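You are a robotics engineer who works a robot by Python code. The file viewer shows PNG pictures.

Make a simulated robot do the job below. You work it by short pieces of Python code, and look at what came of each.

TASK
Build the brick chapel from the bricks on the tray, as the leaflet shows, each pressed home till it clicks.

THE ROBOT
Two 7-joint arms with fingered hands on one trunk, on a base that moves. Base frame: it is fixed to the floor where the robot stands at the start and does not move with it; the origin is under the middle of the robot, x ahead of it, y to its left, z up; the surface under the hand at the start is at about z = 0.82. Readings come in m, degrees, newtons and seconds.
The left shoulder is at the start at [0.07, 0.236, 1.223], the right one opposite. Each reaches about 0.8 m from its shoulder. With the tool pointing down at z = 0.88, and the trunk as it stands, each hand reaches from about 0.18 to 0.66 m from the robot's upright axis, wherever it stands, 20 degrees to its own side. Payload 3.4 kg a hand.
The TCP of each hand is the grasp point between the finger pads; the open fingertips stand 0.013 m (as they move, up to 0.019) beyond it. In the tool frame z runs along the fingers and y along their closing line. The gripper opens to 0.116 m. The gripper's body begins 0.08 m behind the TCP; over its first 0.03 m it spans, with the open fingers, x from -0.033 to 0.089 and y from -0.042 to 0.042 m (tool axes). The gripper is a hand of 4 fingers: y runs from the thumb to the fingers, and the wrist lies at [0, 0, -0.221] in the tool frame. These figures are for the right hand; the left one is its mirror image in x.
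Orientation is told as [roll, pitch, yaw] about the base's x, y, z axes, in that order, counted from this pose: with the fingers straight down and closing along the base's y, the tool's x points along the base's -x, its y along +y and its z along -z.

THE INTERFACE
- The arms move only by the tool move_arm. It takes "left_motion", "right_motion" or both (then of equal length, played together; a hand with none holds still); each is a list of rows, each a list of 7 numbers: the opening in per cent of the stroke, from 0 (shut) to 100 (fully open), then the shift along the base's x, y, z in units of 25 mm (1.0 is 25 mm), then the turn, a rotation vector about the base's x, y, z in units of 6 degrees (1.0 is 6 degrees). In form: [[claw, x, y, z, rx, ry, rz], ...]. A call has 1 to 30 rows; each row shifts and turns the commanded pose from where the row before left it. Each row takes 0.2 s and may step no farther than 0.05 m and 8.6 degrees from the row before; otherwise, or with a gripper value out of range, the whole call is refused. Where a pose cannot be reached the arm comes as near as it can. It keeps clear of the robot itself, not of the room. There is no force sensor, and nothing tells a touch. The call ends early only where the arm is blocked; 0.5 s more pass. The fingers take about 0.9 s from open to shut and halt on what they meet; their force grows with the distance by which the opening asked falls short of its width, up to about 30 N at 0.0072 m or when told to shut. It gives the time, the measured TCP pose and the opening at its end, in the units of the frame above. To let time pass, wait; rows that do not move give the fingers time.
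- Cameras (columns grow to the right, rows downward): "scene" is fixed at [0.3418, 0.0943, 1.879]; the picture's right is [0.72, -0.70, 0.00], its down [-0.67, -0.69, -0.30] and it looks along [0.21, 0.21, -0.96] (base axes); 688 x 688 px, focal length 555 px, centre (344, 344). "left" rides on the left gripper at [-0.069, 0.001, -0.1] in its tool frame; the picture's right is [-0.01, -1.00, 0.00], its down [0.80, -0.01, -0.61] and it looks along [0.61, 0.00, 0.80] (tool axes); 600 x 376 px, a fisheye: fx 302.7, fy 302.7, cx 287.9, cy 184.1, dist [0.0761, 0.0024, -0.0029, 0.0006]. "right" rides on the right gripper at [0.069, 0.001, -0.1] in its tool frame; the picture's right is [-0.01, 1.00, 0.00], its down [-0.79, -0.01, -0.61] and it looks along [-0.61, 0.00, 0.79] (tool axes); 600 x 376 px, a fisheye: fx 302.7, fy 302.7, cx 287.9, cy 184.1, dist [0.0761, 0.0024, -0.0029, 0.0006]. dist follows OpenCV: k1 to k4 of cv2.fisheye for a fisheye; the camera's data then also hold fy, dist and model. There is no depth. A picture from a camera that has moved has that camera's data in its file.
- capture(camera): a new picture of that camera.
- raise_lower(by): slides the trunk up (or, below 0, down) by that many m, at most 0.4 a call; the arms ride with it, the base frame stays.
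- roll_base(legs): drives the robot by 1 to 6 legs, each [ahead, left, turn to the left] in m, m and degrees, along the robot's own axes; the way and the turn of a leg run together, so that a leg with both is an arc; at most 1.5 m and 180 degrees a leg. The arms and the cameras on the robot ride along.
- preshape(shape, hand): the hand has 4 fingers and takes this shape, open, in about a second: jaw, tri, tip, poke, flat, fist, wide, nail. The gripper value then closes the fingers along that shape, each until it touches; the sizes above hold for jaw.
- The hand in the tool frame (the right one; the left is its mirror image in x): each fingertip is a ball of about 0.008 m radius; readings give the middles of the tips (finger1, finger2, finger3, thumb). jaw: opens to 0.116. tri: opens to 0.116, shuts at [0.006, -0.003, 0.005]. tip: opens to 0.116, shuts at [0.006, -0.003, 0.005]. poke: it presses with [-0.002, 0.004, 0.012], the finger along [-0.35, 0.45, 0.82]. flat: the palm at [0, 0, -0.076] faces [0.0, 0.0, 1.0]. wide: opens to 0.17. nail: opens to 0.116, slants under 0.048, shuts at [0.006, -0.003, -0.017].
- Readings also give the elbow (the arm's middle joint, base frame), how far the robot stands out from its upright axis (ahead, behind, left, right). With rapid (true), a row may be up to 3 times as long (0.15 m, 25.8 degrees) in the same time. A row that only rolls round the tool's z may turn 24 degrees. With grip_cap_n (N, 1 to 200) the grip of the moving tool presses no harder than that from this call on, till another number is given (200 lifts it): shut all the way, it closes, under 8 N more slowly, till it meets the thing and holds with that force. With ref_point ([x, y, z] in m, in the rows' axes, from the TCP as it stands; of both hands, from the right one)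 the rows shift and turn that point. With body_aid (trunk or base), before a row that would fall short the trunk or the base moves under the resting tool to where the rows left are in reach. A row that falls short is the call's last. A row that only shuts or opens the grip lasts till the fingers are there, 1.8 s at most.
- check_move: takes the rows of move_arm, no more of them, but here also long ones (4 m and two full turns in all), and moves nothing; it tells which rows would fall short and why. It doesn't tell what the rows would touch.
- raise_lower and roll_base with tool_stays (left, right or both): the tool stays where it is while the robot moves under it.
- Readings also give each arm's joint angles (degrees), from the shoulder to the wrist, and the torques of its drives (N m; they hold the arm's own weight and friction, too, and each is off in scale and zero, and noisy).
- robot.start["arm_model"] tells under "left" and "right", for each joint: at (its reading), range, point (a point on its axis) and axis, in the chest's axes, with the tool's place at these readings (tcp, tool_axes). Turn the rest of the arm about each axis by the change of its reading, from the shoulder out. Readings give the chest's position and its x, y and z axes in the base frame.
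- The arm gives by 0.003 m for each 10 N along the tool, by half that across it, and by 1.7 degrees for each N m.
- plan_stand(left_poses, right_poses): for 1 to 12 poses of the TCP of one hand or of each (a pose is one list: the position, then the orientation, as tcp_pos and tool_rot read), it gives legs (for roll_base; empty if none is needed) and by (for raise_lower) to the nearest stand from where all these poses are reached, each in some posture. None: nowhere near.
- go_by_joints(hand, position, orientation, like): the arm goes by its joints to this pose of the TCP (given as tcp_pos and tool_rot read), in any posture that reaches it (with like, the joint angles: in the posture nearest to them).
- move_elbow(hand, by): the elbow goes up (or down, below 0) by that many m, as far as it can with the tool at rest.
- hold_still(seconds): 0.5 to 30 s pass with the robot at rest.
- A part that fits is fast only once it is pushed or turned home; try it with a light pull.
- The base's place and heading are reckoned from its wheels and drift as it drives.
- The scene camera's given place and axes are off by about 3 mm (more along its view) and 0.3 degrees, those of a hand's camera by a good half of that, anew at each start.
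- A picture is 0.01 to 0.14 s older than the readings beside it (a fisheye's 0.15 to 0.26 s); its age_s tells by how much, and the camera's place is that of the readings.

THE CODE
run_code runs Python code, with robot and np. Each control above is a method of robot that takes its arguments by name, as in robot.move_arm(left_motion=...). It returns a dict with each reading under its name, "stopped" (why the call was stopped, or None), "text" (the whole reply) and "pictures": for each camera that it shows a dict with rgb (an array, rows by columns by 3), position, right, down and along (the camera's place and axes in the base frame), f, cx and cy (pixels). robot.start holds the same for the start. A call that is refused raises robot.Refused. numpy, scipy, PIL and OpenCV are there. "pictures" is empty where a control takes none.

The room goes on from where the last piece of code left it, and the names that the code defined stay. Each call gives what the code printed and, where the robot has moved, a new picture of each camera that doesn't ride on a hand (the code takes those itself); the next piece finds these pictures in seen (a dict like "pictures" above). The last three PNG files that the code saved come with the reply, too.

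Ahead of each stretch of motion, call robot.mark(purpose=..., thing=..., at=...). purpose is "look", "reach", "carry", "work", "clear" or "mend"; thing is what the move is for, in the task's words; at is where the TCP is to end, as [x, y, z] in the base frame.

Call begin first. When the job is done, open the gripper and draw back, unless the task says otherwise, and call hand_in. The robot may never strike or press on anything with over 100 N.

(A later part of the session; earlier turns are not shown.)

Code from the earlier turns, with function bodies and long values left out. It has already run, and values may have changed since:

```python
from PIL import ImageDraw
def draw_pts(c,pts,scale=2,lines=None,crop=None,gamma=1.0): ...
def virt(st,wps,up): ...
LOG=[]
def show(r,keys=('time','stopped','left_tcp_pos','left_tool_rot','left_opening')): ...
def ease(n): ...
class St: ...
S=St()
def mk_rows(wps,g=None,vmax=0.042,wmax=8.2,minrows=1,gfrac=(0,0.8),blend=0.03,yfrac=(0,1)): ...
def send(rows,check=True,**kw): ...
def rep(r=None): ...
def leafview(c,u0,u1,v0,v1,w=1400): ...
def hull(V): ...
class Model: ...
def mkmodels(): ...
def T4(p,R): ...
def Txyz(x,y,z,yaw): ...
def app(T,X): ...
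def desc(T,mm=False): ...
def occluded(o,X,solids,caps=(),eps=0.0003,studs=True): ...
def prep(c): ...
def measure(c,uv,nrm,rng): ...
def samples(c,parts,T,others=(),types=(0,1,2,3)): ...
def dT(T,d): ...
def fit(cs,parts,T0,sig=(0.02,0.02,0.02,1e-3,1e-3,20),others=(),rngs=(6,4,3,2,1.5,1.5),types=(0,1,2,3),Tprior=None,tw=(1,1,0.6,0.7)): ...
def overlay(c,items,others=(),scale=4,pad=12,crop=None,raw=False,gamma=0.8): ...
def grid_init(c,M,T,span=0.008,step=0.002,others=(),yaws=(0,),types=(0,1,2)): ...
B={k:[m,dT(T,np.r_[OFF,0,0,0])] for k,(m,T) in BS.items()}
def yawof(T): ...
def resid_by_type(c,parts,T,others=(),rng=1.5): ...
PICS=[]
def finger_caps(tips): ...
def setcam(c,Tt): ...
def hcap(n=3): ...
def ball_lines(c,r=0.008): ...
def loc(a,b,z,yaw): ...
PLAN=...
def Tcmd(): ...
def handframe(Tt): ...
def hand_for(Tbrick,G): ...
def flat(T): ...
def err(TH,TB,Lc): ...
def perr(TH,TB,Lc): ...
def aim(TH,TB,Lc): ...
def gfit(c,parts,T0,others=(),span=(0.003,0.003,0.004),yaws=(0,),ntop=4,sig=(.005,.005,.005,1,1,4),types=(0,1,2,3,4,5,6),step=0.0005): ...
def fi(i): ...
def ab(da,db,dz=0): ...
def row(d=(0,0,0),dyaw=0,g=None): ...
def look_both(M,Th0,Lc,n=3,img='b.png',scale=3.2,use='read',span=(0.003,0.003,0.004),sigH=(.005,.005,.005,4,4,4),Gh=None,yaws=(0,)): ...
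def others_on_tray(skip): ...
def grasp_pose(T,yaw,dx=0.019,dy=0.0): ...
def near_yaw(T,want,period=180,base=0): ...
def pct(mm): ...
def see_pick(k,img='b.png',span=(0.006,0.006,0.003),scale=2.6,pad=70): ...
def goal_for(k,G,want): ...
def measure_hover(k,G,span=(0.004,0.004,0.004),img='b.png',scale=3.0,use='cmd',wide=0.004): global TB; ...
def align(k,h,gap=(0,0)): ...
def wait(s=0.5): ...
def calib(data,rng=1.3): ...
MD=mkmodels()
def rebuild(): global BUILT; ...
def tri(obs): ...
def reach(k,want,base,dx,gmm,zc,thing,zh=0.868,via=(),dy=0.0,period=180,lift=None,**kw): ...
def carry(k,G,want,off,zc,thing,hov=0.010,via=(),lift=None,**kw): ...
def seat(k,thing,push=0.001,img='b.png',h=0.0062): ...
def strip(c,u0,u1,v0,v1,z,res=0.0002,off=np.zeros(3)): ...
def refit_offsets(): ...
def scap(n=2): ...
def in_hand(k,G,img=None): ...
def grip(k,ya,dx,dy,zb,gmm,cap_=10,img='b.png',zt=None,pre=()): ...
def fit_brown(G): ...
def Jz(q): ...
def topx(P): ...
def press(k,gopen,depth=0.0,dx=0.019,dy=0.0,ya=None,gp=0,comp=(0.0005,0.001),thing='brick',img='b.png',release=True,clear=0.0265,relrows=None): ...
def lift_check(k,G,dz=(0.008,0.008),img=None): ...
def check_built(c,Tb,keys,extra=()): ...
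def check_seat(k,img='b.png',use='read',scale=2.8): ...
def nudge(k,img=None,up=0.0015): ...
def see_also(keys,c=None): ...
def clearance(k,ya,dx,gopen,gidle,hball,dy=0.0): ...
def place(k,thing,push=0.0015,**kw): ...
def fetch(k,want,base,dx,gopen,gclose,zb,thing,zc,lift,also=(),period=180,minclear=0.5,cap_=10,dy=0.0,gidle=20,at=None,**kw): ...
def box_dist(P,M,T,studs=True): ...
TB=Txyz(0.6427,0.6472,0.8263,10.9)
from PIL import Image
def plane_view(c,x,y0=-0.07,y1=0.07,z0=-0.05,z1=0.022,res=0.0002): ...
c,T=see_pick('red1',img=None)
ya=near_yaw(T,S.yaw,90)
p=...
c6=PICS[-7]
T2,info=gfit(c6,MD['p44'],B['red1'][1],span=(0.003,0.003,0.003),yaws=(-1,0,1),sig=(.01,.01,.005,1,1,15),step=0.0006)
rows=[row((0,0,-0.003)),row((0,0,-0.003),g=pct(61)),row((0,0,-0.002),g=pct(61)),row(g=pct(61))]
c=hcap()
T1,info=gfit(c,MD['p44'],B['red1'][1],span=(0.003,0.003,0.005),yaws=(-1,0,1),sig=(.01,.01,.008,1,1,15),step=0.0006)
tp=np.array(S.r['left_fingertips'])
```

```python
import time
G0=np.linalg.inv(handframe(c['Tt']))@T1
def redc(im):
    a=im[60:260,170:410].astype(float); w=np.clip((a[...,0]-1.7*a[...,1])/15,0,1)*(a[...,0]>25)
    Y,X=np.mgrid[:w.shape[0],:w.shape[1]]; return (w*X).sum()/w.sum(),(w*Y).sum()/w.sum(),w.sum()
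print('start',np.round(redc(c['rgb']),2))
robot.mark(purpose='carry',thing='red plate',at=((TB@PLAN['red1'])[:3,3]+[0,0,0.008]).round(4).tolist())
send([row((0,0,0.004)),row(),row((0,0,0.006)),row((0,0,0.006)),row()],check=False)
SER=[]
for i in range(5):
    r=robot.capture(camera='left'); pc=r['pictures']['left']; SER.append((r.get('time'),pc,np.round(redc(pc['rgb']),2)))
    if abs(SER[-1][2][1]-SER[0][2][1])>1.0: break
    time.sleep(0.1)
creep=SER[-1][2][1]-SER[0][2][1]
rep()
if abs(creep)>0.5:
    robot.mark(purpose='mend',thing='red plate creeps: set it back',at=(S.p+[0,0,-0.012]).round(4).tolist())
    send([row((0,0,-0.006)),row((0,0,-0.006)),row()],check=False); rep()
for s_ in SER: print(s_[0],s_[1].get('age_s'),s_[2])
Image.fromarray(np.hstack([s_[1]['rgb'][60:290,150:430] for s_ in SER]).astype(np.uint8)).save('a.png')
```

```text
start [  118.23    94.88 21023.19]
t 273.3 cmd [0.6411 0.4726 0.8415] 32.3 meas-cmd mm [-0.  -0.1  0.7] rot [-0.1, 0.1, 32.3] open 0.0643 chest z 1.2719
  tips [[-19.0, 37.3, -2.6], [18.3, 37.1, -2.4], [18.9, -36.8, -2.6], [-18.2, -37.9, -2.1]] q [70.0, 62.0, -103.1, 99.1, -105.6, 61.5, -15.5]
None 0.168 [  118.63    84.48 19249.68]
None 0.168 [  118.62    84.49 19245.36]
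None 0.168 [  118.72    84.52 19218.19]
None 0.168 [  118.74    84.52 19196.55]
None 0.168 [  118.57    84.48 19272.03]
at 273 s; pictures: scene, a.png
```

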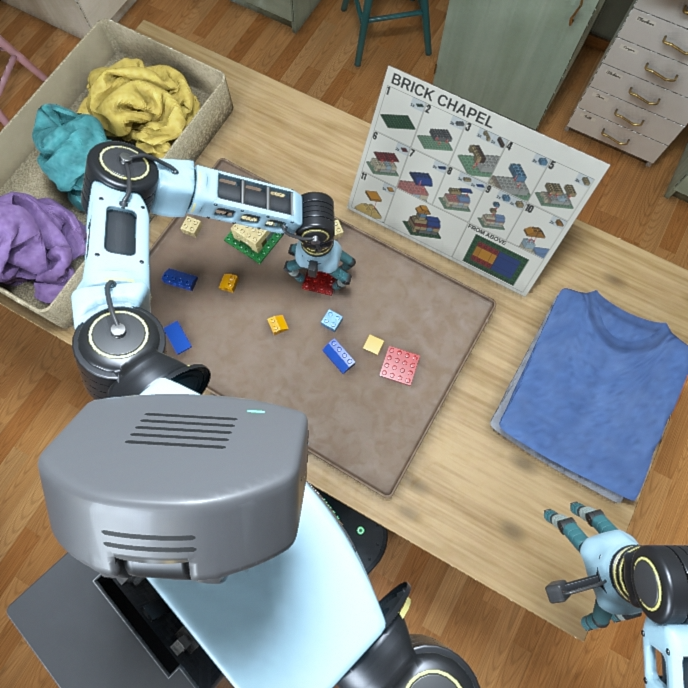

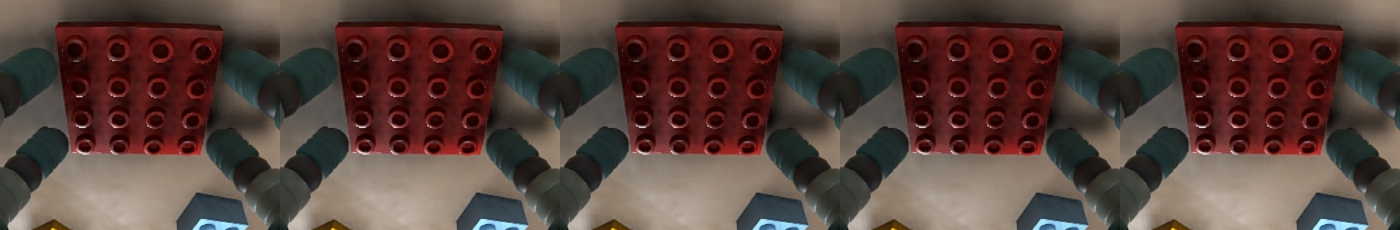

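```python
c=hcap()
T2,info=gfit(c,MD['p44'],dT(T1,np.r_[0,0,0.008,0,0,0]),span=(0.003,0.003,0.008),yaws=(-1,0,1),sig=(.01,.01,.02,3,3,15),step=0.0006); print(desc(T2),fi(info))
tp=np.array(S.r['left_fingertips']); print('ball centre over plate bottom',((S.p[2]-tp[:,2]-T2[2,3])*1000).round(1))
Image.fromarray(np.hstack([plane_view(c,-0.019),plane_view(c,0.019)])).save('a.png')
draw_pts(c,None,scale=4,lines=ball_lines(c),crop=(140,60,440,290),gamma=0.6).save('b.png')
print(S.r['text'])
```

```text
[0.6407 0.4726 0.8264] rpy 0.3 -0.1 31.4 n629 inl0.53 rms0.25 spread 0.01
ball centre over plate bottom [17.7 17.5 17.7 17.2]
time: 273.3
left_tcp_pos: [0.6411, 0.4725, 0.8422]
left_tool_rot: [-0.1, 0.1, 32.3]
left_opening: 0.0643
left_shape: nail
left_fingertips: [[-0.019, 0.0373, -0.0026], [0.0183, 0.0371, -0.0024], [0.0189, -0.0368, -0.0026], [-0.0182, -0.0379, -0.0021]]
left_joint angles: [70.0, 62.0, -103.1, 99.1, -105.6, 61.5, -15.5]
left_joint torques: [9.35, 2.19, 5.45, 1.45, -0.14, -0.01, 0.07]
left_elbow: [0.4249, 0.6291, 1.211]
right_tcp_pos: [0.5232, -0.1555, 1.1219]
right_tool_rot: [-0.1, 0.2, -30.0]
right_opening: 0.1158
right_shape: jaw
right_fingertips: [[0.0181, 0.0668, 0.0051], [-0.0192, 0.0662, 0.0048], [-0.0197, -0.0661, 0.0047], [0.0191, -0.0658, 0.0052]]
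right_joint angles: [85.5, 94.2, -69.4, 138.1, 102.3, -100.5, -15.1]
right_joint torques: [3.82, 1.06, 7.74, -1.76, 0.04, 0.04, 0.03]
right_elbow: [0.29, -0.3484, 1.2845]
left joints allow a turn about the tool's z of: [150.0, -190.0]
trunk travel left (down, up): [-0.78, 0.16]
robot x, y, heading: [0.211, 0.1686, -0.0]
stands out: [0.513, 0.263, 0.533, 0.577]
chest position: [0.2161, 0.1647, 1.2719]
chest axes: [[1.0, -0.0014, -0.002], [0.0014, 1.0, 0.0001], [0.002, -0.0001, 1.0]]
at 273 s; pictures: a.png, b.png
```

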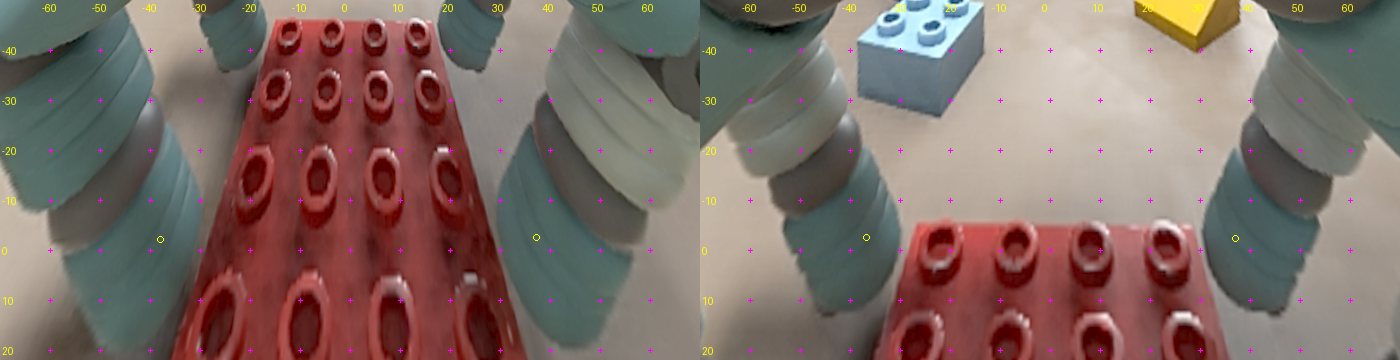

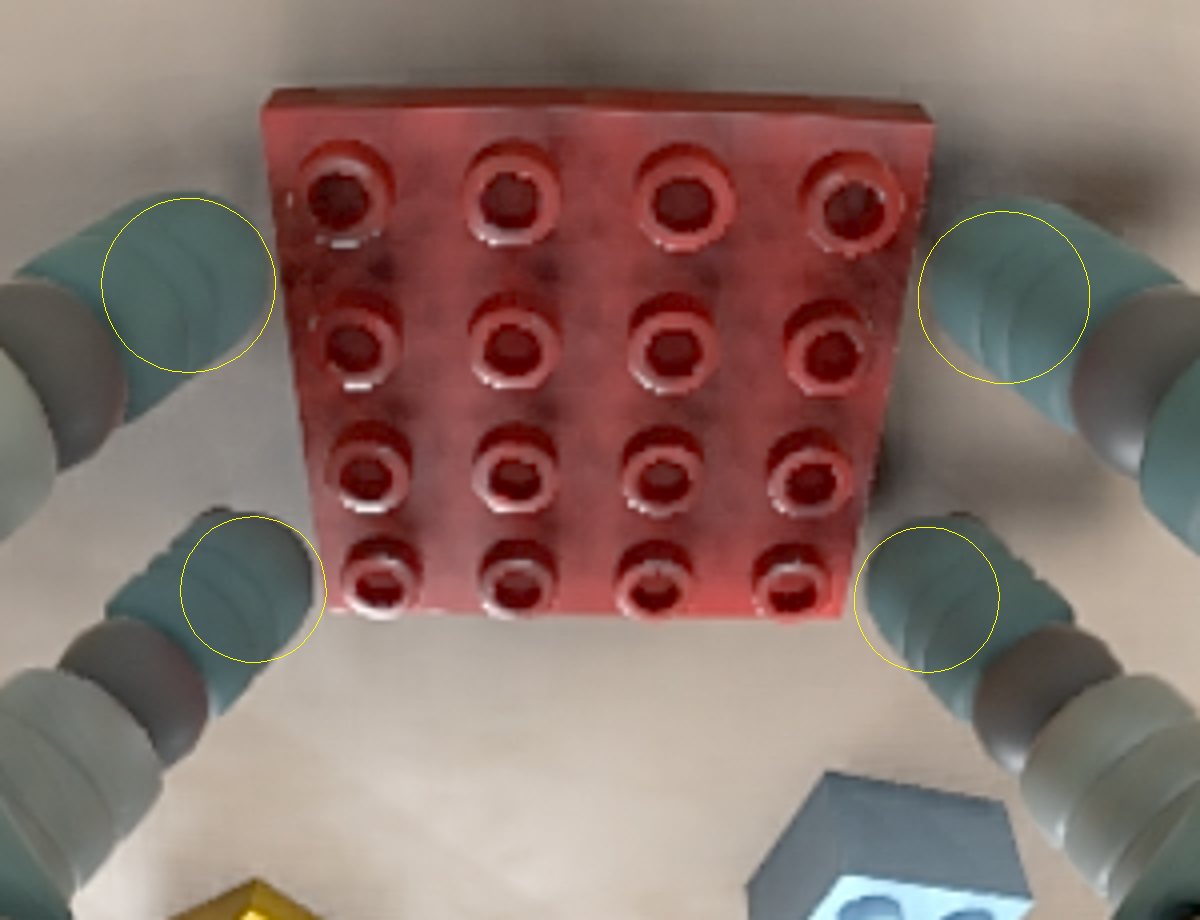

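```python
for i,L in enumerate(LOG):
    p,y,g,r=L
    if 'left_fingertips' not in r: continue
    if p[2]<0.875 and g*1.16<72 and i<110:
        print(i,r['time'],(p*1000).round(1),round(y),'ask',round(g*1.16,1),r.get('left_shape'),'dz',round((r['left_tcp_pos'][2]-p[2])*1000,1),'open',round(r['left_opening']*1000,1),(np.array(r['left_fingertips'])[:,1:]*1000).round(0).astype(int).tolist())
```

```text
1 15.5 [785.8 237.8 868. ] 139 ask 55.7 tip dz -0.1 open 55.9 [[36, 6], [36, 6], [-36, 4], [-36, 3]]
2 17.7 [784.8 240.  845.5] 139 ask 23.2 tip dz 0.6 open 26.4 [[17, 3], [17, 3], [-18, 4], [-19, 3]]
3 23.1 [635.  656.9 865.7] 14 ask 23.2 tip dz -1.0 open 22.7 [[18, 4], [18, 4], [-19, 4], [-18, 3]]
4 24.9 [637.7 661.8 854.2] 13 ask 23.2 tip dz 10.3 open 20.5 [[14, 3], [14, 3], [-15, 3], [-15, 2]]
5 26.5 [636.4 663.5 860.7] 14 ask 23.2 tip dz 3.1 open 25.2 [[18, 4], [19, 5], [-19, 4], [-19, 4]]
6 27.6 [636.4 663.5 866.7] 14 ask 48.7 tip dz -0.2 open 48.5 [[33, 4], [33, 4], [-30, 4], [-32, 5]]
7 29.9 [638.2 662.4 853.5] 14 ask 0.0 tip dz 4.4 open 18.7 [[21, 5], [21, 5], [-19, 5], [-18, 6]]
8 30.9 [638.2 662.4 846.5] 14 ask 0.0 tip dz 4.5 open 23.6 [[20, 4], [21, 3], [-16, 5], [-17, 4]]
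9 32.1 [638.2 662.4 850.5] 14 ask 41.8 tip dz -1.0 open 43.3 [[29, 4], [29, 4], [-28, 4], [-28, 3]]
11 36.2 [638.4 664.7 853.8] 13 ask 0.0 tip dz 12.7 open 0.1 [[4, 4], [6, 4], [-1, 3], [-2, 3]]
13 43.4 [400.  252.6 842.1] 37 ask 59.0 tip dz -1.4 open 53.2 [[36, 5], [34, 4], [-27, 4], [-36, 4]]
14 47.8 [650.8 608.7 857.5] 103 ask 59.0 tip dz -0.9 open 55.5 [[37, 5], [36, 4], [-34, 5], [-36, 5]]
15 48.5 [647.1 613.9 854.3] 103 ask 59.0 tip dz 1.4 open 55.5 [[37, 5], [36, 4], [-34, 5], [-36, 5]]
16 50.1 [647.8 615.  846.7] 103 ask 59.0 tip dz 1.2 open 58.5 [[38, 5], [36, 5], [-36, 4], [-38, 6]]
18 56.5 [647.3 618.  854.8] 103 ask 0.0 tip dz 8.3 open 0.1 [[6, 4], [4, 4], [-4, 2], [-1, 2]]
19 57.2 [647.3 618.  850.8] 103 ask 0.0 tip dz 11.9 open 0.1 [[6, 2], [4, 4], [-4, 2], [-1, 2]]
21 62.9 [346.3 680.8 842.7] 171 ask 59.0 tip dz -0.0 open 50.3 [[36, 5], [28, 4], [-28, 4], [-36, 5]]
22 66.3 [709.2 666.9 859.9] 193 ask 59.0 tip dz -0.4 open 51.4 [[36, 5], [31, 5], [-31, 4], [-36, 4]]
23 67.8 [702.5 664.4 850.8] 193 ask 59.0 tip dz -0.2 open 58.1 [[39, 4], [35, 5], [-36, 3], [-38, 5]]
25 74.1 [701.6 664.4 851.9] 193 ask 0.0 tip dz 12.8 open 0.0 [[5, 5], [2, 3], [-5, 4], [-1, 1]]
27 83.5 [467.6 121.6 868. ] -84 ask 71.0 tip dz -1.1 open 69.7 [[44, 5], [42, 5], [-43, 5], [-42, 4]]
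28 85.4 [469.1 118.1 843.1] -84 ask 59.0 tip dz -0.3 open 50.9 [[35, 4], [29, 4], [-28, 4], [-34, 5]]
29 90.7 [578.6 635.3 859.2] 13 ask 59.0 tip dz -0.6 open 59.0 [[37, 5], [38, 6], [-37, 5], [-39, 4]]
31 98.2 [469.3 120.  842.5] -84 ask 54.0 tip dz 0.3 open 51.4 [[36, 6], [28, 5], [-29, 4], [-36, 4]]
32 99.3 [469.3 120.  860.5] -84 ask 54.0 tip dz -0.6 open 50.6 [[33, 6], [32, 5], [-33, 5], [-34, 5]]
33 102.3 [469.9 117.2 842.3] -84 ask 59.5 tip dz 0.2 open 57.6 [[38, 5], [34, 6], [-36, 5], [-38, 5]]
34 104.4 [469.9 117.2 853.3] -84 ask 59.5 tip dz -0.3 open 57.5 [[37, 5], [36, 5], [-36, 5], [-37, 5]]
36 107.4 [470.  117.9 840.9] -84 ask 55.0 tip dz -0.3 open 52.9 [[36, 4], [30, 4], [-31, 4], [-36, 4]]
37 108.6 [476.  125.9 840.9] -84 ask 55.0 tip dz 0.8 open 54.3 [[36, 5], [33, 4], [-33, 4], [-36, 5]]
38 109.6 [476.  125.9 846.9] -84 ask 55.0 tip dz 2.4 open 55.5 [[37, 5], [33, 4], [-33, 4], [-37, 5]]
40 111.9 [452.  169.2 866. ] -70 ask 30.0 tip dz 0.4 open 31.2 [[22, 4], [22, 5], [-22, 4], [-22, 4]]
41 114.2 [452.1 170.1 845.1] -70 ask 10.0 tip dz 2.5 open 12.2 [[13, 4], [12, 3], [-12, 3], [-11, 4]]
42 115.3 [452.1 170.1 862.1] -70 ask 10.0 tip dz -1.1 open 10.4 [[12, 4], [11, 4], [-10, 4], [-11, 4]]
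43 118.3 [452.1 170.1 862.1] -70 ask 30.0 jaw dz -1.1 open 28.6 [[22, 4], [22, 4], [-21, 4], [-22, 4]]
44 120.7 [453.7 169.5 842.9] -68 ask 0.0 jaw dz 2.4 open 0.1 [[17, 5], [13, 6], [-11, 5], [-9, 6]]
45 121.6 [453.7 169.5 858.9] -68 ask 0.0 jaw dz -1.1 open 1.2 [[13, 5], [11, 4], [-9, 5], [-6, 5]]
46 126.1 [579.7 633.5 862. ] -82 ask 0.0 jaw dz -0.7 open 1.2 [[13, 5], [11, 4], [-9, 5], [-6, 5]]
47 127.8 [583.2 630.6 852.9] -83 ask 0.0 jaw dz 1.9 open 1.7 [[13, 5], [11, 4], [-10, 5], [-7, 6]]
49 132.1 [585.3 635.7 856.9] -79 ask 0.0 jaw dz 7.5 open 0.0 [[6, 6], [7, 5], [-4, 4], [-5, 4]]
51 139.5 [476.8 122.6 842.8] -84 ask 48.0 jaw dz 0.6 open 45.7 [[35, 5], [18, 2], [-19, 2], [-35, 4]]
52 140.7 [476.8 122.6 858.8] -84 ask 48.0 jaw dz -0.9 open 47.8 [[35, 5], [28, 4], [-28, 6], [-34, 6]]
54 147.1 [582.5 631.5 871.2] 12 ask 48.0 jaw dz -0.2 open 48.7 [[36, 4], [28, 4], [-30, 4], [-33, 4]]
55 148.5 [583.1 633.2 871. ] 11 ask 48.0 jaw dz -1.1 open 48.4 [[36, 4], [28, 5], [-28, 5], [-35, 5]]
56 149.9 [582.2 633.5 870.9] 11 ask 48.0 jaw dz -1.0 open 47.2 [[36, 4], [26, 4], [-27, 3], [-32, 5]]
57 151.1 [582.2 633.5 865.9] 11 ask 48.0 jaw dz -0.8 open 47.5 [[36, 4], [26, 4], [-27, 3], [-32, 5]]
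58 152.8 [581.9 633.5 853.3] 11 ask 48.0 jaw dz 0.4 open 46.6 [[37, 5], [25, 4], [-26, 4], [-32, 5]]
60 159.2 [583.8 636.7 857. ] 11 ask 0.0 jaw dz 8.6 open 0.0 [[5, 2], [4, 4], [-4, 2], [-1, 3]]
62 161.7 [603.5 549.5 866. ] -8 ask 40.0 jaw dz -1.0 open 40.9 [[28, 4], [29, 5], [-28, 5], [-28, 4]]
63 163.8 [604.5 546.9 842.4] -8 ask 17.0 jaw dz -1.8 open 19.2 [[18, 4], [7, 1], [-6, 1], [-18, 4]]
64 165.0 [604.5 546.9 858.4] -8 ask 17.0 jaw dz -3.3 open 18.0 [[19, 4], [10, 3], [-9, 2], [-19, 5]]
66 168.3 [636.1 660.  868.6] 11 ask 17.0 jaw dz 1.3 open 17.8 [[19, 5], [10, 2], [-7, 3], [-18, 4]]
67 169.9 [636.9 661.1 868.6] 11 ask 17.0 jaw dz 1.4 open 18.4 [[18, 5], [10, 3], [-8, 2], [-18, 4]]
70 179.1 [594.5 368.8 866. ] 106 ask 40.0 jaw dz -0.3 open 39.3 [[27, 5], [28, 5], [-27, 5], [-28, 6]]
71 181.7 [711.  266.3 866. ] 174 ask 40.0 jaw dz -0.1 open 39.5 [[27, 5], [28, 5], [-27, 5], [-28, 6]]
72 184.5 [709.3 266.9 842.7] 175 ask 17.0 jaw dz -1.3 open 24.2 [[22, 5], [6, 0], [-7, 0], [-22, 4]]
73 185.4 [709.3 266.9 858.7] 175 ask 17.0 jaw dz -2.0 open 24.2 [[22, 5], [6, 0], [-7, 0], [-22, 4]]
75 190.7 [662.3 617.  870. ] 101 ask 17.0 jaw dz -1.3 open 24.2 [[21, 4], [6, 0], [-7, 0], [-22, 4]]
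79 201.9 [684.9 308.8 843.2] 108 ask 50.0 jaw dz -1.9 open 49.1 [[37, 5], [18, 2], [-18, 2], [-37, 4]]
80 203.1 [684.9 308.8 859.2] 108 ask 50.0 jaw dz -1.1 open 51.1 [[38, 5], [24, 3], [-23, 3], [-37, 4]]
82 208.9 [702.9 657.7 869.5] 192 ask 50.0 jaw dz -0.3 open 51.8 [[37, 5], [25, 3], [-25, 4], [-37, 5]]
84 216.4 [704.2 658.6 873.6] 192 ask 0.0 jaw dz 11.2 open 0.1 [[5, 2], [5, 5], [-4, 4], [-4, 4]]
86 225.0 [522.2 212.5 843.1] 20 ask 50.0 jaw dz -2.0 open 56.3 [[38, 4], [32, 5], [-32, 4], [-38, 6]]
87 226.2 [522.2 212.5 859.1] 20 ask 50.0 jaw dz -1.6 open 49.5 [[38, 4], [21, 3], [-21, 2], [-37, 5]]
89 232.9 [609.  639.5 868.4] 11 ask 50.0 jaw dz 0.2 open 51.4 [[38, 4], [25, 3], [-25, 3], [-38, 4]]
91 239.4 [609.  641.3 873.5] 11 ask 0.0 jaw dz 11.8 open 0.1 [[6, 3], [6, 4], [-5, 4], [-4, 4]]
93 245.5 [611.3 716.7 844.5] 99 ask 50.0 jaw dz -0.2 open 56.7 [[40, 5], [33, 5], [-34, 5], [-37, 4]]
94 246.7 [611.3 716.7 860.5] 99 ask 50.0 jaw dz -1.1 open 50.8 [[40, 5], [25, 4], [-25, 5], [-36, 4]]
96 252.5 [576.9 633.  871.9] 11 ask 50.0 jaw dz 0.3 open 49.1 [[40, 5], [21, 3], [-20, 3], [-36, 5]]
98 259.1 [577.5 635.9 874. ] 11 ask 0.0 jaw dz 11.6 open 0.1 [[6, 2], [6, 4], [-3, 6], [-4, 4]]
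100 263.0 [640.6 472.7 838.1] 32 ask 50.0 jaw dz -0.3 open 58.6 [[37, 5], [37, 4], [-38, 4], [-38, 4]]
101 264.0 [640.6 472.7 854.1] 32 ask 50.0 jaw dz -0.1 open 49.7 [[32, 5], [32, 5], [-32, 4], [-33, 5]]
103 267.8 [640.6 472.7 854.1] 32 ask 60.0 nail dz -0.2 open 60.0 [[37, -7], [37, -6], [-37, -6], [-38, -6]]
104 269.0 [640.6 472.7 854.1] 32 ask 46.0 nail dz -0.2 open 47.1 [[27, -14], [28, -14], [-27, -15], [-27, -15]]
105 270.9 [641.1 472.6 833.5] 32 ask 67.0 nail dz -0.3 open 66.8 [[42, 0], [42, 0], [-41, 0], [-41, 1]]
106 271.8 [641.1 472.6 825.5] 32 ask 61.0 nail dz 6.3 open 64.3 [[39, -2], [42, -1], [-39, -2], [-39, -3]]
107 273.3 [641.1 472.6 841.5] 32 ask 61.0 nail dz 0.7 open 64.3 [[37, -3], [37, -2], [-37, -3], [-38, -2]]
at 273 s; pictures: none, as the robot has not moved
```

```python
print(len(PICS))
for i,c_ in enumerate(PICS):
    if 'fit' in c_:
        k,Th,Tb=c_['fit']; Gh=np.linalg.inv(handframe(c_['Tt']))@Th
        out=[]
        prev='fit' not in PICS[i-1]
        if prev and k in('lb1','lb3','tanC','tanD','tanB','brown'):
            for j in (i-2,i-1):
                cj=PICS[j]; Tj,inf=gfit(cj,MD[B[k][0]],handframe(cj['Tt'])@Gh,sig=(.005,.005,.005,6,6,4),span=(0.002,0.002,0.004),yaws=(-1,0,1))
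                print('   pic',j,(cj['cmd'][:3,3]*1000).round(0),desc(np.linalg.inv(handframe(cj['Tt']))@Tj,True),fi(inf))
        print(i,k,(c_['cmd'][:3,3]*1000).round(0),desc(Gh,True))
```

```text
101
12 greyN [651. 609. 857.] [20.55 0.70 -15.29]mm rpy 0.58 0.39 -90.35
13 greyN [647. 614. 854.] [20.54 0.74 -15.19]mm rpy 0.41 0.52 -90.40
14 greyN [647. 614. 854.] [20.53 0.73 -15.19]mm rpy 0.39 0.49 -90.39
15 greyN [647. 614. 854.] [20.79 0.69 -15.19]mm rpy 1.01 0.36 -90.39
16 greyN [647. 614. 854.] [20.95 0.70 -14.73]mm rpy 0.63 0.48 -90.43
17 greyN [648. 615. 847.] [20.93 0.64 -12.50]mm rpy 0.16 0.43 -90.16
22 greyL [709. 667. 860.] [19.54 0.08 -18.08]mm rpy 0.18 0.12 -90.21
23 greyL [703. 664. 851.] [19.96 0.15 -15.99]mm rpy 0.80 0.15 -89.88
   pic 25 [468. 122. 868.] [18.22 2.42 -18.79]mm rpy -1.23 0.92 90.38 n241 inl0.20 rms0.30 spread 5.08
   pic 26 [469. 118. 843.] [19.00 -0.08 -16.89]mm rpy 0.08 -0.02 90.39 n232 inl0.59 rms0.29 spread 0.14
27 brown [579. 635. 859.] [15.45 0.33 -20.23]mm rpy -0.53 -0.12 89.69
44 arch [580. 633. 862.] [-0.85 2.06 -18.44]mm rpy -0.70 -0.34 4.75
45 arch [583. 631. 853.] [-3.23 1.69 -21.54]mm rpy -0.84 -0.78 4.51
   pic 48 [477. 123. 843.] [21.11 0.50 -16.51]mm rpy 0.03 -0.29 89.80 n236 inl0.56 rms0.27 spread 0.02
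   pic 49 [477. 123. 859.] [21.12 1.07 -17.14]mm rpy -0.24 -0.33 89.96 n236 inl0.58 rms0.27 spread 0.0
50 brown [581. 632. 878.] [21.38 1.46 -16.74]mm rpy -0.06 -0.39 89.79
51 brown [583. 631. 871.] [21.36 1.53 -17.29]mm rpy -0.22 0.01 89.99
52 brown [583. 633. 871.] [21.84 1.15 -17.06]mm rpy -1.40 -0.57 89.95
53 brown [582. 634. 871.] [21.39 1.48 -17.00]mm rpy 0.08 -0.30 89.86
54 brown [582. 634. 866.] [21.59 1.38 -16.97]mm rpy -0.44 -0.03 89.90
55 brown [582. 633. 853.] [21.11 1.76 -17.88]mm rpy 0.85 -0.05 90.12
   pic 59 [605. 547. 842.] [19.29 0.36 -14.83]mm rpy 0.76 -0.23 -0.23 n206 inl0.63 rms0.26 spread 0.0
   pic 60 [605. 547. 858.] [19.15 0.41 -15.01]mm rpy 0.81 -0.16 -0.39 n205 inl0.63 rms0.25 spread 0.0
61 lb1 [637. 661. 879.] [19.30 0.31 -14.89]mm rpy 0.43 -0.28 -0.19
62 lb1 [636. 660. 869.] [19.20 0.86 -13.81]mm rpy 0.78 -0.47 -0.07
63 lb1 [637. 661. 869.] [19.04 0.39 -13.85]mm rpy 0.62 0.34 -0.18
   pic 67 [709. 267. 843.] [19.14 0.51 -13.89]mm rpy 1.06 -0.00 179.81 n205 inl0.59 rms0.27 spread 0.0
   pic 68 [709. 267. 859.] [19.11 0.42 -14.16]mm rpy 1.23 0.52 -179.81 n205 inl0.63 rms0.27 spread 0.0
69 lb3 [666. 610. 877.] [19.19 0.55 -14.14]mm rpy 0.67 0.45 179.82
70 lb3 [662. 617. 870.] [19.41 0.29 -13.93]mm rpy 0.61 1.16 179.83
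   pic 73 [685. 309. 843.] [18.32 0.10 -14.55]mm rpy 0.31 -0.25 -90.18 n377 inl0.53 rms0.27 spread 0.0
   pic 74 [685. 309. 859.] [18.43 0.42 -14.35]mm rpy 0.38 -0.21 -90.19 n377 inl0.51 rms0.27 spread 0.0
75 tanC [710. 661. 878.] [18.38 0.51 -14.90]mm rpy 0.65 0.18 -90.20
76 tanC [703. 658. 870.] [18.19 0.32 -14.24]mm rpy -0.24 0.22 -90.19
   pic 79 [522. 212. 843.] [18.90 -0.19 -14.87]mm rpy 0.04 0.03 -90.09 n380 inl0.62 rms0.25 spread 0.0
   pic 80 [522. 212. 859.] [19.01 0.37 -14.55]mm rpy 0.58 0.25 -90.02 n377 inl0.64 rms0.22 spread 0.0
81 tanD [602. 637. 878.] [19.16 0.18 -14.73]mm rpy 0.77 0.22 -90.08
82 tanD [609. 640. 868.] [18.71 0.79 -13.61]mm rpy -0.79 0.26 -89.92
   pic 85 [611. 717. 844.] [19.25 0.56 -17.71]mm rpy 0.49 -0.10 -89.93 n380 inl0.60 rms0.25 spread 0.0
   pic 86 [611. 717. 860.] [19.38 1.43 -17.50]mm rpy 1.19 -0.21 -90.04 n379 inl0.50 rms0.28 spread 0.01
87 tanB [572. 631. 881.] [19.45 1.59 -17.43]mm rpy 1.19 0.23 -90.15
88 tanB [577. 633. 872.] [19.34 1.74 -16.86]mm rpy 0.72 0.11 -90.05
at 273 s; pictures: none, as the robot has not moved
```

```python
ims=[]
for i in range(25,44):
    c_=PICS[i]; I=Image.fromarray((255*(c_['rgb'][40:300,150:430]/255.)**0.6).astype(np.uint8)); d=ImageDraw.Draw(I)
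    d.text((3,3),'%d z%.1f '%(i,c_['cmd'][2,3]*1000)+str((np.array(c_['tips'])[:,1]*1000).round(0).astype(int).tolist()),fill=(255,255,0)); ims.append(np.array(I))
ims+= [np.zeros_like(ims[0])]*(20-len(ims))
Image.fromarray(np.vstack([np.hstack(ims[r*5:r*5+5]) for r in range(4)])).save('a.png')
```

```text
at 273 s; pictures: a.png
```

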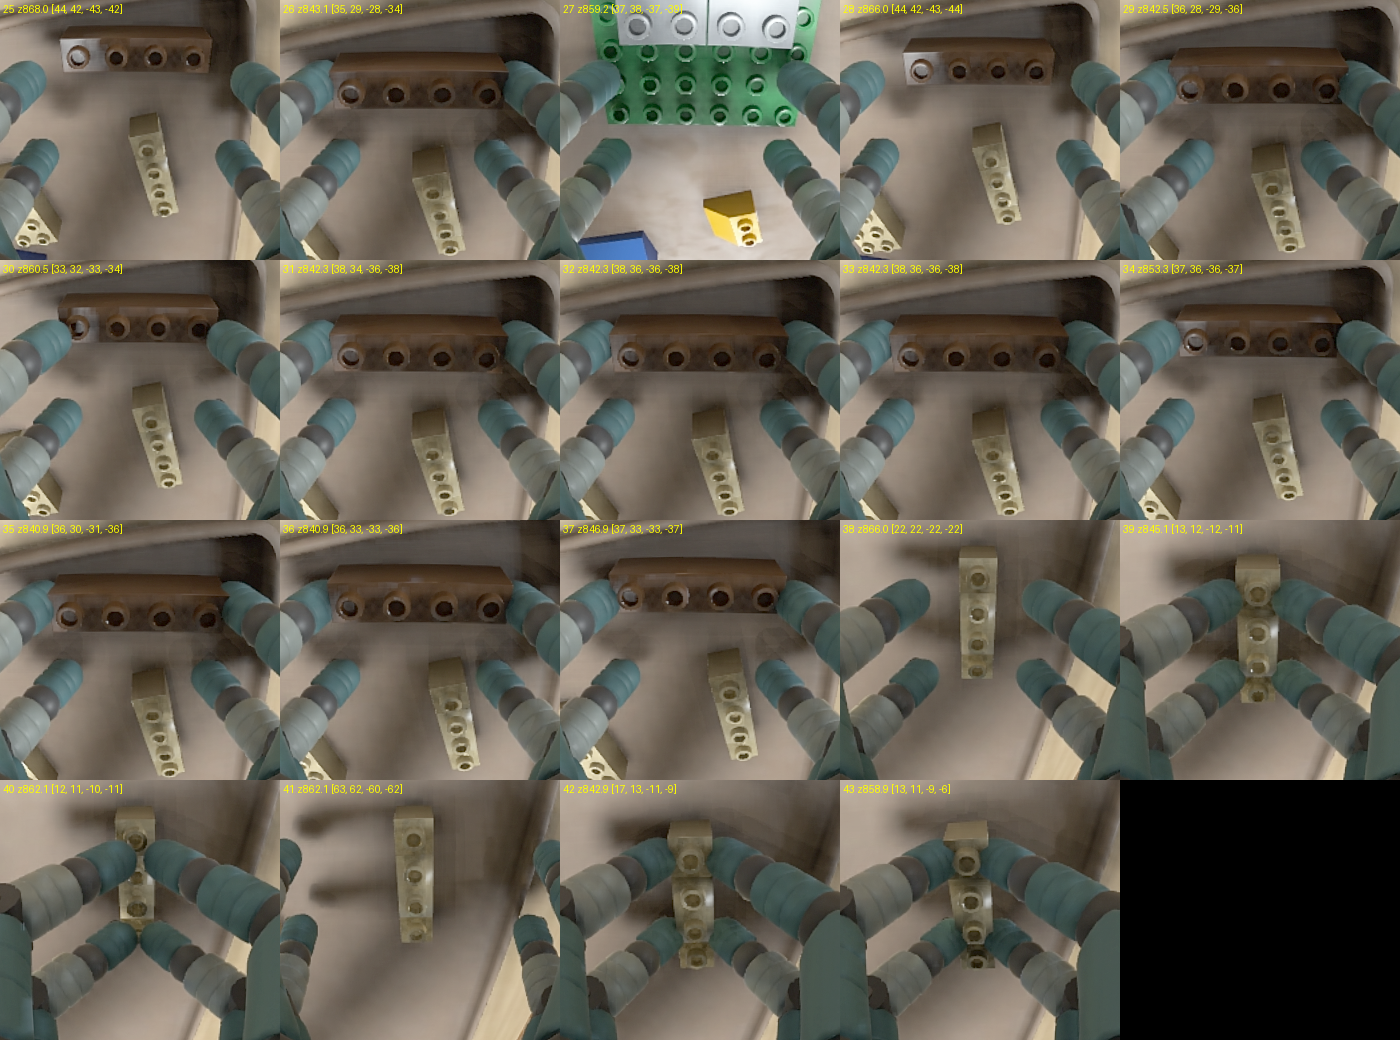

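```python
for i in list(range(0,3))+list(range(12,14))+list(range(20,22))+list(range(27,46))+list(range(50,53))+[61,62,63,64,71,72,73,78,79,80,85,86,87,92,93,94,99,100,101,105,106,107]:
    p,y,g,r=LOG[i]
    print(i,r['time'],(p*1000).round(0),'ask',round(g*1.16),r.get('left_shape'),'d',((np.array(r['left_tcp_pos'])-p)*1000).round(1),'tq',r['left_joint torques'],'ch',r['chest position'][2],(np.array(r['left_fingertips'])*1000).round(0).astype(int)[:,1].tolist())
```

```text
0 12.5 [ 775.  460. 1070.] ask 64 tip d [ 1.3 -0.5 -0.6] tq [13.72, 1.2, 5.68, 2.22, -0.05, 0.06, 0.1] ch 1.2738 [39, 39, -39, -40]
1 15.5 [786. 238. 868.] ask 56 tip d [-1.6  1.7 -0.1] tq [14.18, -0.9, 3.99, 3.04, -0.09, 0.05, 0.05] ch 1.2744 [36, 36, -36, -36]
2 17.7 [785. 240. 845.] ask 23 tip d [0.1 0.3 0.6] tq [13.41, -1.51, 3.5, 2.48, -0.02, -0.06, 0.04] ch 1.2744 [17, 17, -18, -19]
12 40.7 [401. 249. 870.] ask 80 tip d [0.7 1.  0.3] tq [5.06, 1.12, 2.92, 5.16, -0.15, -0.06, 0.03] ch 1.2738 [48, 48, -48, -48]
13 43.4 [400. 253. 842.] ask 59 tip d [-1.7 -0.2 -1.4] tq [6.15, 1.84, 4.33, 4.43, -0.95, 0.35, 0.05] ch 1.2734 [36, 34, -27, -36]
20 60.3 [349. 678. 868.] ask 76 tip d [-1.9  0.2 -0.9] tq [0.09, 8.82, 2.25, -0.17, -0.1, -0.01, 0.09] ch 1.2752 [45, 45, -46, -47]
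21 62.9 [346. 681. 843.] ask 59 tip d [-0.9 -0.5 -0. ] tq [-0.15, 7.95, 2.04, 0.44, -0.04, -0.1, 0.13] ch 1.2753 [36, 28, -28, -36]
27 83.5 [468. 122. 868.] ask 71 tip d [ 0.9  0.5 -1.1] tq [8.05, -1.6, 5.23, 3.14, -0.17, -0.08, 0.09] ch 1.2732 [44, 42, -43, -42]
28 85.4 [469. 118. 843.] ask 59 tip d [-0.1  0.2 -0.3] tq [8.34, -1.49, 4.57, 2.61, -0.18, -0.03, 0.04] ch 1.2733 [35, 29, -28, -34]
29 90.7 [579. 635. 859.] ask 59 tip d [-2.8 -0.4 -0.6] tq [5.74, 6.2, 5.45, 0.89, -0.14, 0.0, 0.12] ch 1.2736 [37, 38, -37, -39]
30 95.7 [470. 119. 866.] ask 72 tip d [-0.6 -1.3 -0.8] tq [9.07, -1.85, 5.24, 3.48, -0.14, -0.11, 0.02] ch 1.2742 [44, 42, -43, -44]
31 98.2 [469. 120. 842.] ask 54 tip d [-1.1 -0.9  0.3] tq [8.0, -1.73, 4.51, 2.51, -0.15, -0.07, 0.03] ch 1.2742 [36, 28, -29, -36]
32 99.3 [469. 120. 860.] ask 54 tip d [-0.4 -0.8 -0.6] tq [8.87, -2.81, 5.5, 2.85, -0.03, 0.04, 0.05] ch 1.2742 [33, 32, -33, -34]
33 102.3 [470. 117. 842.] ask 60 tip d [-0.6 -0.2  0.2] tq [8.26, -1.54, 4.62, 2.52, -0.15, -0.03, 0.05] ch 1.2742 [38, 34, -36, -38]
34 104.4 [470. 117. 853.] ask 60 tip d [ 0.1  1.  -0.3] tq [8.56, -1.75, 5.22, 3.42, -0.02, -0.03, 0.08] ch 1.2742 [37, 36, -36, -37]
35 105.4 [470. 117. 853.] ask 72 tip d [-0.1  1.  -0.7] tq [8.47, -2.3, 5.39, 3.01, -0.08, -0.05, 0.11] ch 1.2742 [44, 43, -43, -44]
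36 107.4 [470. 118. 841.] ask 55 tip d [-1.5  0.9 -0.3] tq [8.36, -1.57, 4.45, 2.33, -0.11, -0.03, 0.07] ch 1.2743 [36, 30, -31, -36]
37 108.6 [476. 126. 841.] ask 55 tip d [-0.6  0.7  0.8] tq [8.82, -2.02, 5.11, 2.64, -0.29, 0.05, 0.14] ch 1.2742 [36, 33, -33, -36]
38 109.6 [476. 126. 847.] ask 55 tip d [-0.3  0.6  2.4] tq [8.56, -1.91, 4.73, 2.64, -0.1, -0.03, 0.06] ch 1.2742 [37, 33, -33, -37]
39 110.5 [476. 126. 847.] ask 72 tip d [-0.   0.1 -0.6] tq [8.99, -2.36, 5.24, 3.35, -0.07, -0.01, 0.06] ch 1.2742 [44, 44, -44, -44]
40 111.9 [452. 169. 866.] ask 30 tip d [-0.7 -0.6  0.4] tq [8.39, -1.02, 4.77, 3.63, -0.04, -0.01, 0.06] ch 1.2742 [22, 22, -22, -22]
41 114.2 [452. 170. 845.] ask 10 tip d [-0.3  0.9  2.5] tq [6.51, -0.73, 2.8, 1.87, -0.28, -0.24, 0.11] ch 1.2732 [13, 12, -12, -11]
42 115.3 [452. 170. 862.] ask 10 tip d [-0.8  0.4 -1.1] tq [8.26, -1.87, 5.07, 3.67, -0.07, 0.01, 0.08] ch 1.2737 [12, 11, -10, -11]
43 118.3 [452. 170. 862.] ask 30 jaw d [-0.9  0.3 -1.1] tq [8.05, -1.4, 5.0, 3.57, -0.1, -0.03, 0.1] ch 1.2738 [22, 22, -21, -22]
44 120.7 [454. 170. 843.] ask 0 jaw d [-1.4 -0.5  2.4] tq [7.08, 0.16, 2.98, 1.48, -0.46, 0.3, 0.08] ch 1.2726 [17, 13, -11, -9]
45 121.6 [454. 170. 859.] ask 0 jaw d [-2.1 -1.1 -1.1] tq [8.64, -1.82, 4.93, 3.55, -0.05, 0.06, 0.06] ch 1.2726 [13, 11, -9, -6]
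50 137.4 [477. 122. 866.] ask 72 jaw d [-0.2 -0.6 -1.5] tq [9.65, -1.73, 5.6, 3.08, -0.04, 0.04, 0.08] ch 1.274 [44, 44, -44, -44]
51 139.5 [477. 123. 843.] ask 48 jaw d [-1.7  0.6  0.6] tq [8.74, -1.93, 5.11, 2.51, -0.15, -0.04, 0.08] ch 1.274 [35, 18, -19, -35]
52 140.7 [477. 123. 859.] ask 48 jaw d [-1.7 -0.8 -0.9] tq [9.15, -2.22, 5.44, 2.79, -0.11, 0.01, 0.06] ch 1.274 [35, 28, -28, -34]
61 160.5 [588. 625. 892.] ask 41 jaw d [-1.   1.4 -2.4] tq [6.25, 4.34, 5.84, 0.84, -0.01, 0.0, 0.02] ch 1.2739 [29, 28, -28, -28]
62 161.7 [603. 549. 866.] ask 40 jaw d [-1.7  0.4 -1. ] tq [6.98, 3.42, 5.71, 1.34, -0.04, -0.09, 0.03] ch 1.2742 [28, 29, -28, -28]
63 163.8 [605. 547. 842.] ask 17 jaw d [-0.7  0.5 -1.8] tq [7.73, 4.02, 5.05, 1.13, -0.15, 0.03, 0.11] ch 1.2737 [18, 7, -6, -18]
64 165.0 [605. 547. 858.] ask 17 jaw d [-0.6 -0.  -3.3] tq [7.61, 3.12, 5.59, 1.41, -0.09, -0.03, 0.08] ch 1.2737 [19, 10, -9, -19]
71 181.7 [711. 266. 866.] ask 40 jaw d [-0.9 -0.8 -0.1] tq [12.53, 0.36, 5.37, 2.54, -0.12, -0.08, 0.06] ch 1.2724 [27, 28, -27, -28]
72 184.5 [709. 267. 843.] ask 17 jaw d [-1.9 -1.7 -1.3] tq [12.28, 0.92, 5.41, 1.6, -0.11, 0.09, 0.05] ch 1.2724 [22, 6, -7, -22]
73 185.4 [709. 267. 859.] ask 17 jaw d [ 0.2  1.1 -2. ] tq [13.16, 0.02, 5.76, 1.94, -0.01, 0.09, 0.04] ch 1.2724 [22, 6, -7, -22]
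78 199.7 [683. 306. 866.] ask 72 jaw d [-1.9 -1.5 -1.7] tq [12.32, 1.01, 6.08, 2.23, -0.1, 0.02, 0.07] ch 1.2723 [44, 44, -43, -44]
79 201.9 [685. 309. 843.] ask 50 jaw d [ 0.1 -0.4 -1.9] tq [11.96, 0.71, 5.8, 2.1, -0.08, 0.02, 0.04] ch 1.2723 [37, 18, -18, -37]
80 203.1 [685. 309. 859.] ask 50 jaw d [-1.6 -1.1 -1.1] tq [11.88, 0.2, 5.84, 1.72, -0.11, 0.04, 0.07] ch 1.2723 [38, 24, -23, -37]
85 222.8 [519. 212. 866.] ask 73 jaw d [-0.7 -1.5 -1.8] tq [9.28, -0.21, 5.11, 2.9, -0.15, 0.04, 0.1] ch 1.2734 [44, 44, -44, -45]
86 225.0 [522. 212. 843.] ask 50 jaw d [-0.8 -2.  -2. ] tq [9.18, -0.4, 5.05, 3.14, -0.16, 0.02, 0.08] ch 1.2734 [38, 32, -32, -38]
87 226.2 [522. 212. 859.] ask 50 jaw d [ 0.8 -1.9 -1.6] tq [9.41, -0.77, 5.35, 2.86, -0.08, -0.02, 0.06] ch 1.2734 [38, 21, -21, -37]
92 243.5 [614. 716. 866.] ask 73 jaw d [-0.5  0.1 -0.8] tq [6.92, 2.87, 5.37, -0.49, -0.05, -0.05, 0.04] ch 1.2705 [44, 43, -45, -44]
93 245.5 [611. 717. 844.] ask 50 jaw d [-0.3 -1.3 -0.2] tq [7.52, 3.76, 4.9, -0.57, -0.12, 0.01, 0.06] ch 1.2705 [40, 33, -34, -37]
94 246.7 [611. 717. 860.] ask 50 jaw d [-0.3 -0.7 -1.1] tq [7.33, 4.03, 5.23, -0.37, -0.1, -0.01, 0.05] ch 1.2705 [40, 25, -25, -36]
99 261.2 [640. 471. 858.] ask 74 jaw d [-0.5 -1.6 -1.4] tq [9.22, 2.63, 5.6, 1.33, -0.21, -0.07, 0.09] ch 1.2733 [45, 45, -45, -44]
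100 263.0 [641. 473. 838.] ask 50 jaw d [-1.1 -1.3 -0.3] tq [8.84, 2.76, 4.74, 1.38, -0.14, 0.13, 0.09] ch 1.2733 [37, 37, -38, -38]
101 264.0 [641. 473. 854.] ask 50 jaw d [-0.5 -1.6 -0.1] tq [9.88, 1.78, 5.75, 1.1, -0.11, 0.05, 0.03] ch 1.2733 [32, 32, -32, -33]
105 270.9 [641. 473. 834.] ask 67 nail d [-0.  -0.8 -0.3] tq [9.75, 1.72, 5.34, 1.48, -0.21, 0.03, 0.13] ch 1.2733 [42, 42, -41, -41]
106 271.8 [641. 473. 826.] ask 61 nail d [ 0.7 -1.5  6.3] tq [3.04, 1.28, 1.09, 1.57, 0.16, -0.46, 0.09] ch 1.2726 [39, 42, -39, -39]
107 273.3 [641. 473. 842.] ask 61 nail d [-0.  -0.1  0.7] tq [9.35, 2.19, 5.45, 1.45, -0.14, -0.01, 0.07] ch 1.2719 [37, 37, -37, -38]
at 273 s; pictures: none, as the robot has not moved
```

```python
B['red1'][1]=flat(T2); T=B['red1'][1]
ya=near_yaw(T,S.yaw,90); p=grasp_pose(T,ya,0,0)
robot.mark(purpose='mend',thing='red plate: grip it anew',at=[round(p[0],4),round(p[1],4),0.838])
send([row((0,0,0.006))],check=False)
S.r=robot.preshape(shape='jaw',hand='left'); S.g=100
rows=[row(g=pct(67))]; S.g=pct(67)
rows+=mk_rows([(p[0],p[1],0.8368,ya)],minrows=2)+[row(),row(g=pct(50))]; S.g=pct(50)
rows+=[row((0,0,-0.004)),row()]
send(rows,grip_cap_n=5); rep(); print(S.r['left_joint torques'])
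c=hcap()
T1,info=gfit(c,MD['p44'],dT(T,np.r_[0,0,-0.004,0,0,0]),span=(0.003,0.003,0.005),yaws=(-1,0,1),sig=(.01,.01,.008,1,1,15),step=0.0006); print(desc(T1),fi(info))
tp=np.array(S.r['left_fingertips']); print('ball centre over plate bottom',((S.p[2]-tp[:,2]-T1[2,3])*1000).round(1))
G0=np.linalg.inv(handframe(c['Tt']))@T1; print(desc(G0,True))
draw_pts(c,None,scale=4,lines=ball_lines(c),crop=(140,60,440,290),gamma=0.6).save('b.png')
```

```text
t 278.8 cmd [0.6407 0.4726 0.8328] 31.4 meas-cmd mm [-0.4 -1.8  4.7] rot [-0.1, 0.1, 31.3] open 0.0605 chest z 1.2732
  tips [[-18.3, 39.8, 3.9], [19.4, 39.7, 4.5], [19.2, -39.0, 5.5], [-19.2, -37.3, 4.3]] q [69.4, 61.4, -102.9, 98.2, -105.7, 61.1, -16.6]
[4.21, 2.28, 1.34, 1.12, 0.05, 0.11, 0.11]
[0.6406 0.4737 0.8210] rpy 0.4 -0.2 33.1 n632 inl0.49 rms0.27 spread 0.0
ball centre over plate bottom [7.9 7.3 6.3 7.5]
[0.48 0.96 -11.83]mm rpy 0.38 -0.23 1.68
at 279 s; pictures: scene, b.png
```

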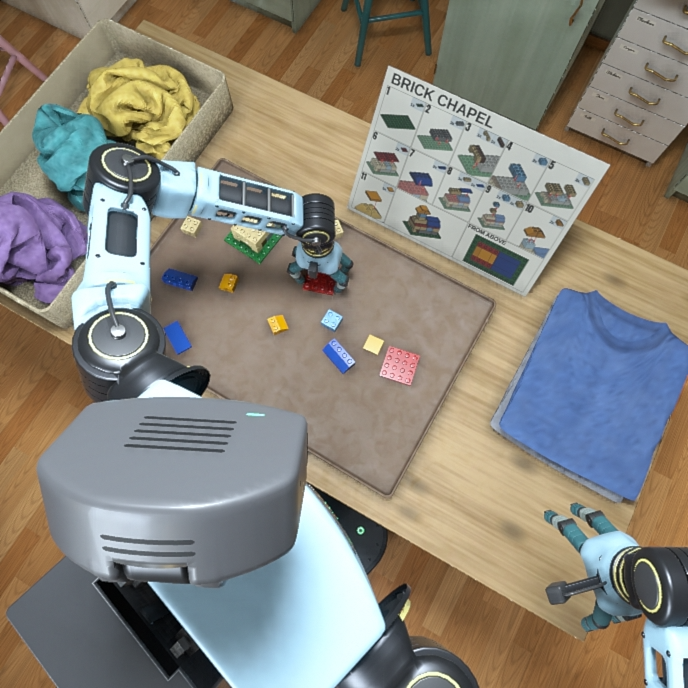

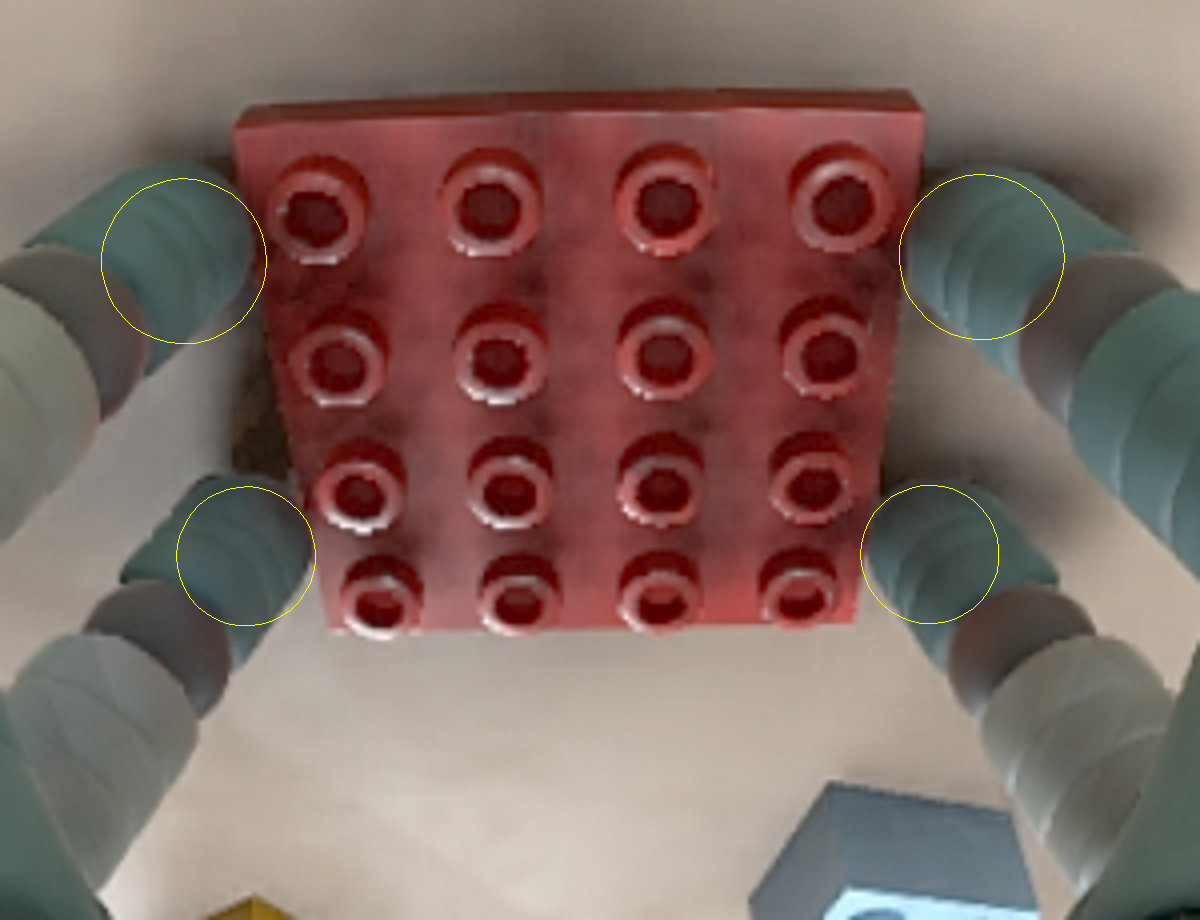

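```python
robot.mark(purpose='carry',thing='red plate',at=((TB@PLAN['red1'])[:3,3]+[0,0,0.012]).round(4).tolist())
G,held=lift_check('red1',G0,dz=(0.024,),img='b.png')
```

```text
t 279.8 cmd [0.6407 0.4726 0.8568] 31.4 meas-cmd mm [-2.2 -0.4 -0.4] rot [0.0, 0.2, 31.4] open 0.0486 chest z 1.2732
  tips [[-19.1, 32.1, 5.2], [19.3, 32.4, 4.7], [19.2, -33.1, 5.5], [-18.7, -33.1, 5.3]] q [71.1, 63.6, -102.0, 101.4, -105.1, 63.8, -16.4]
red1 [0.6431 0.4725 0.8266] rpy 0.2 -0.3 32.2 n612 inl0.53 rms0.25 spread 0.0 | in hand [2.05 -1.35 -30.22]mm rpy 0.20 -0.34 0.81 LOST
at 280 s; pictures: scene, b.png
```

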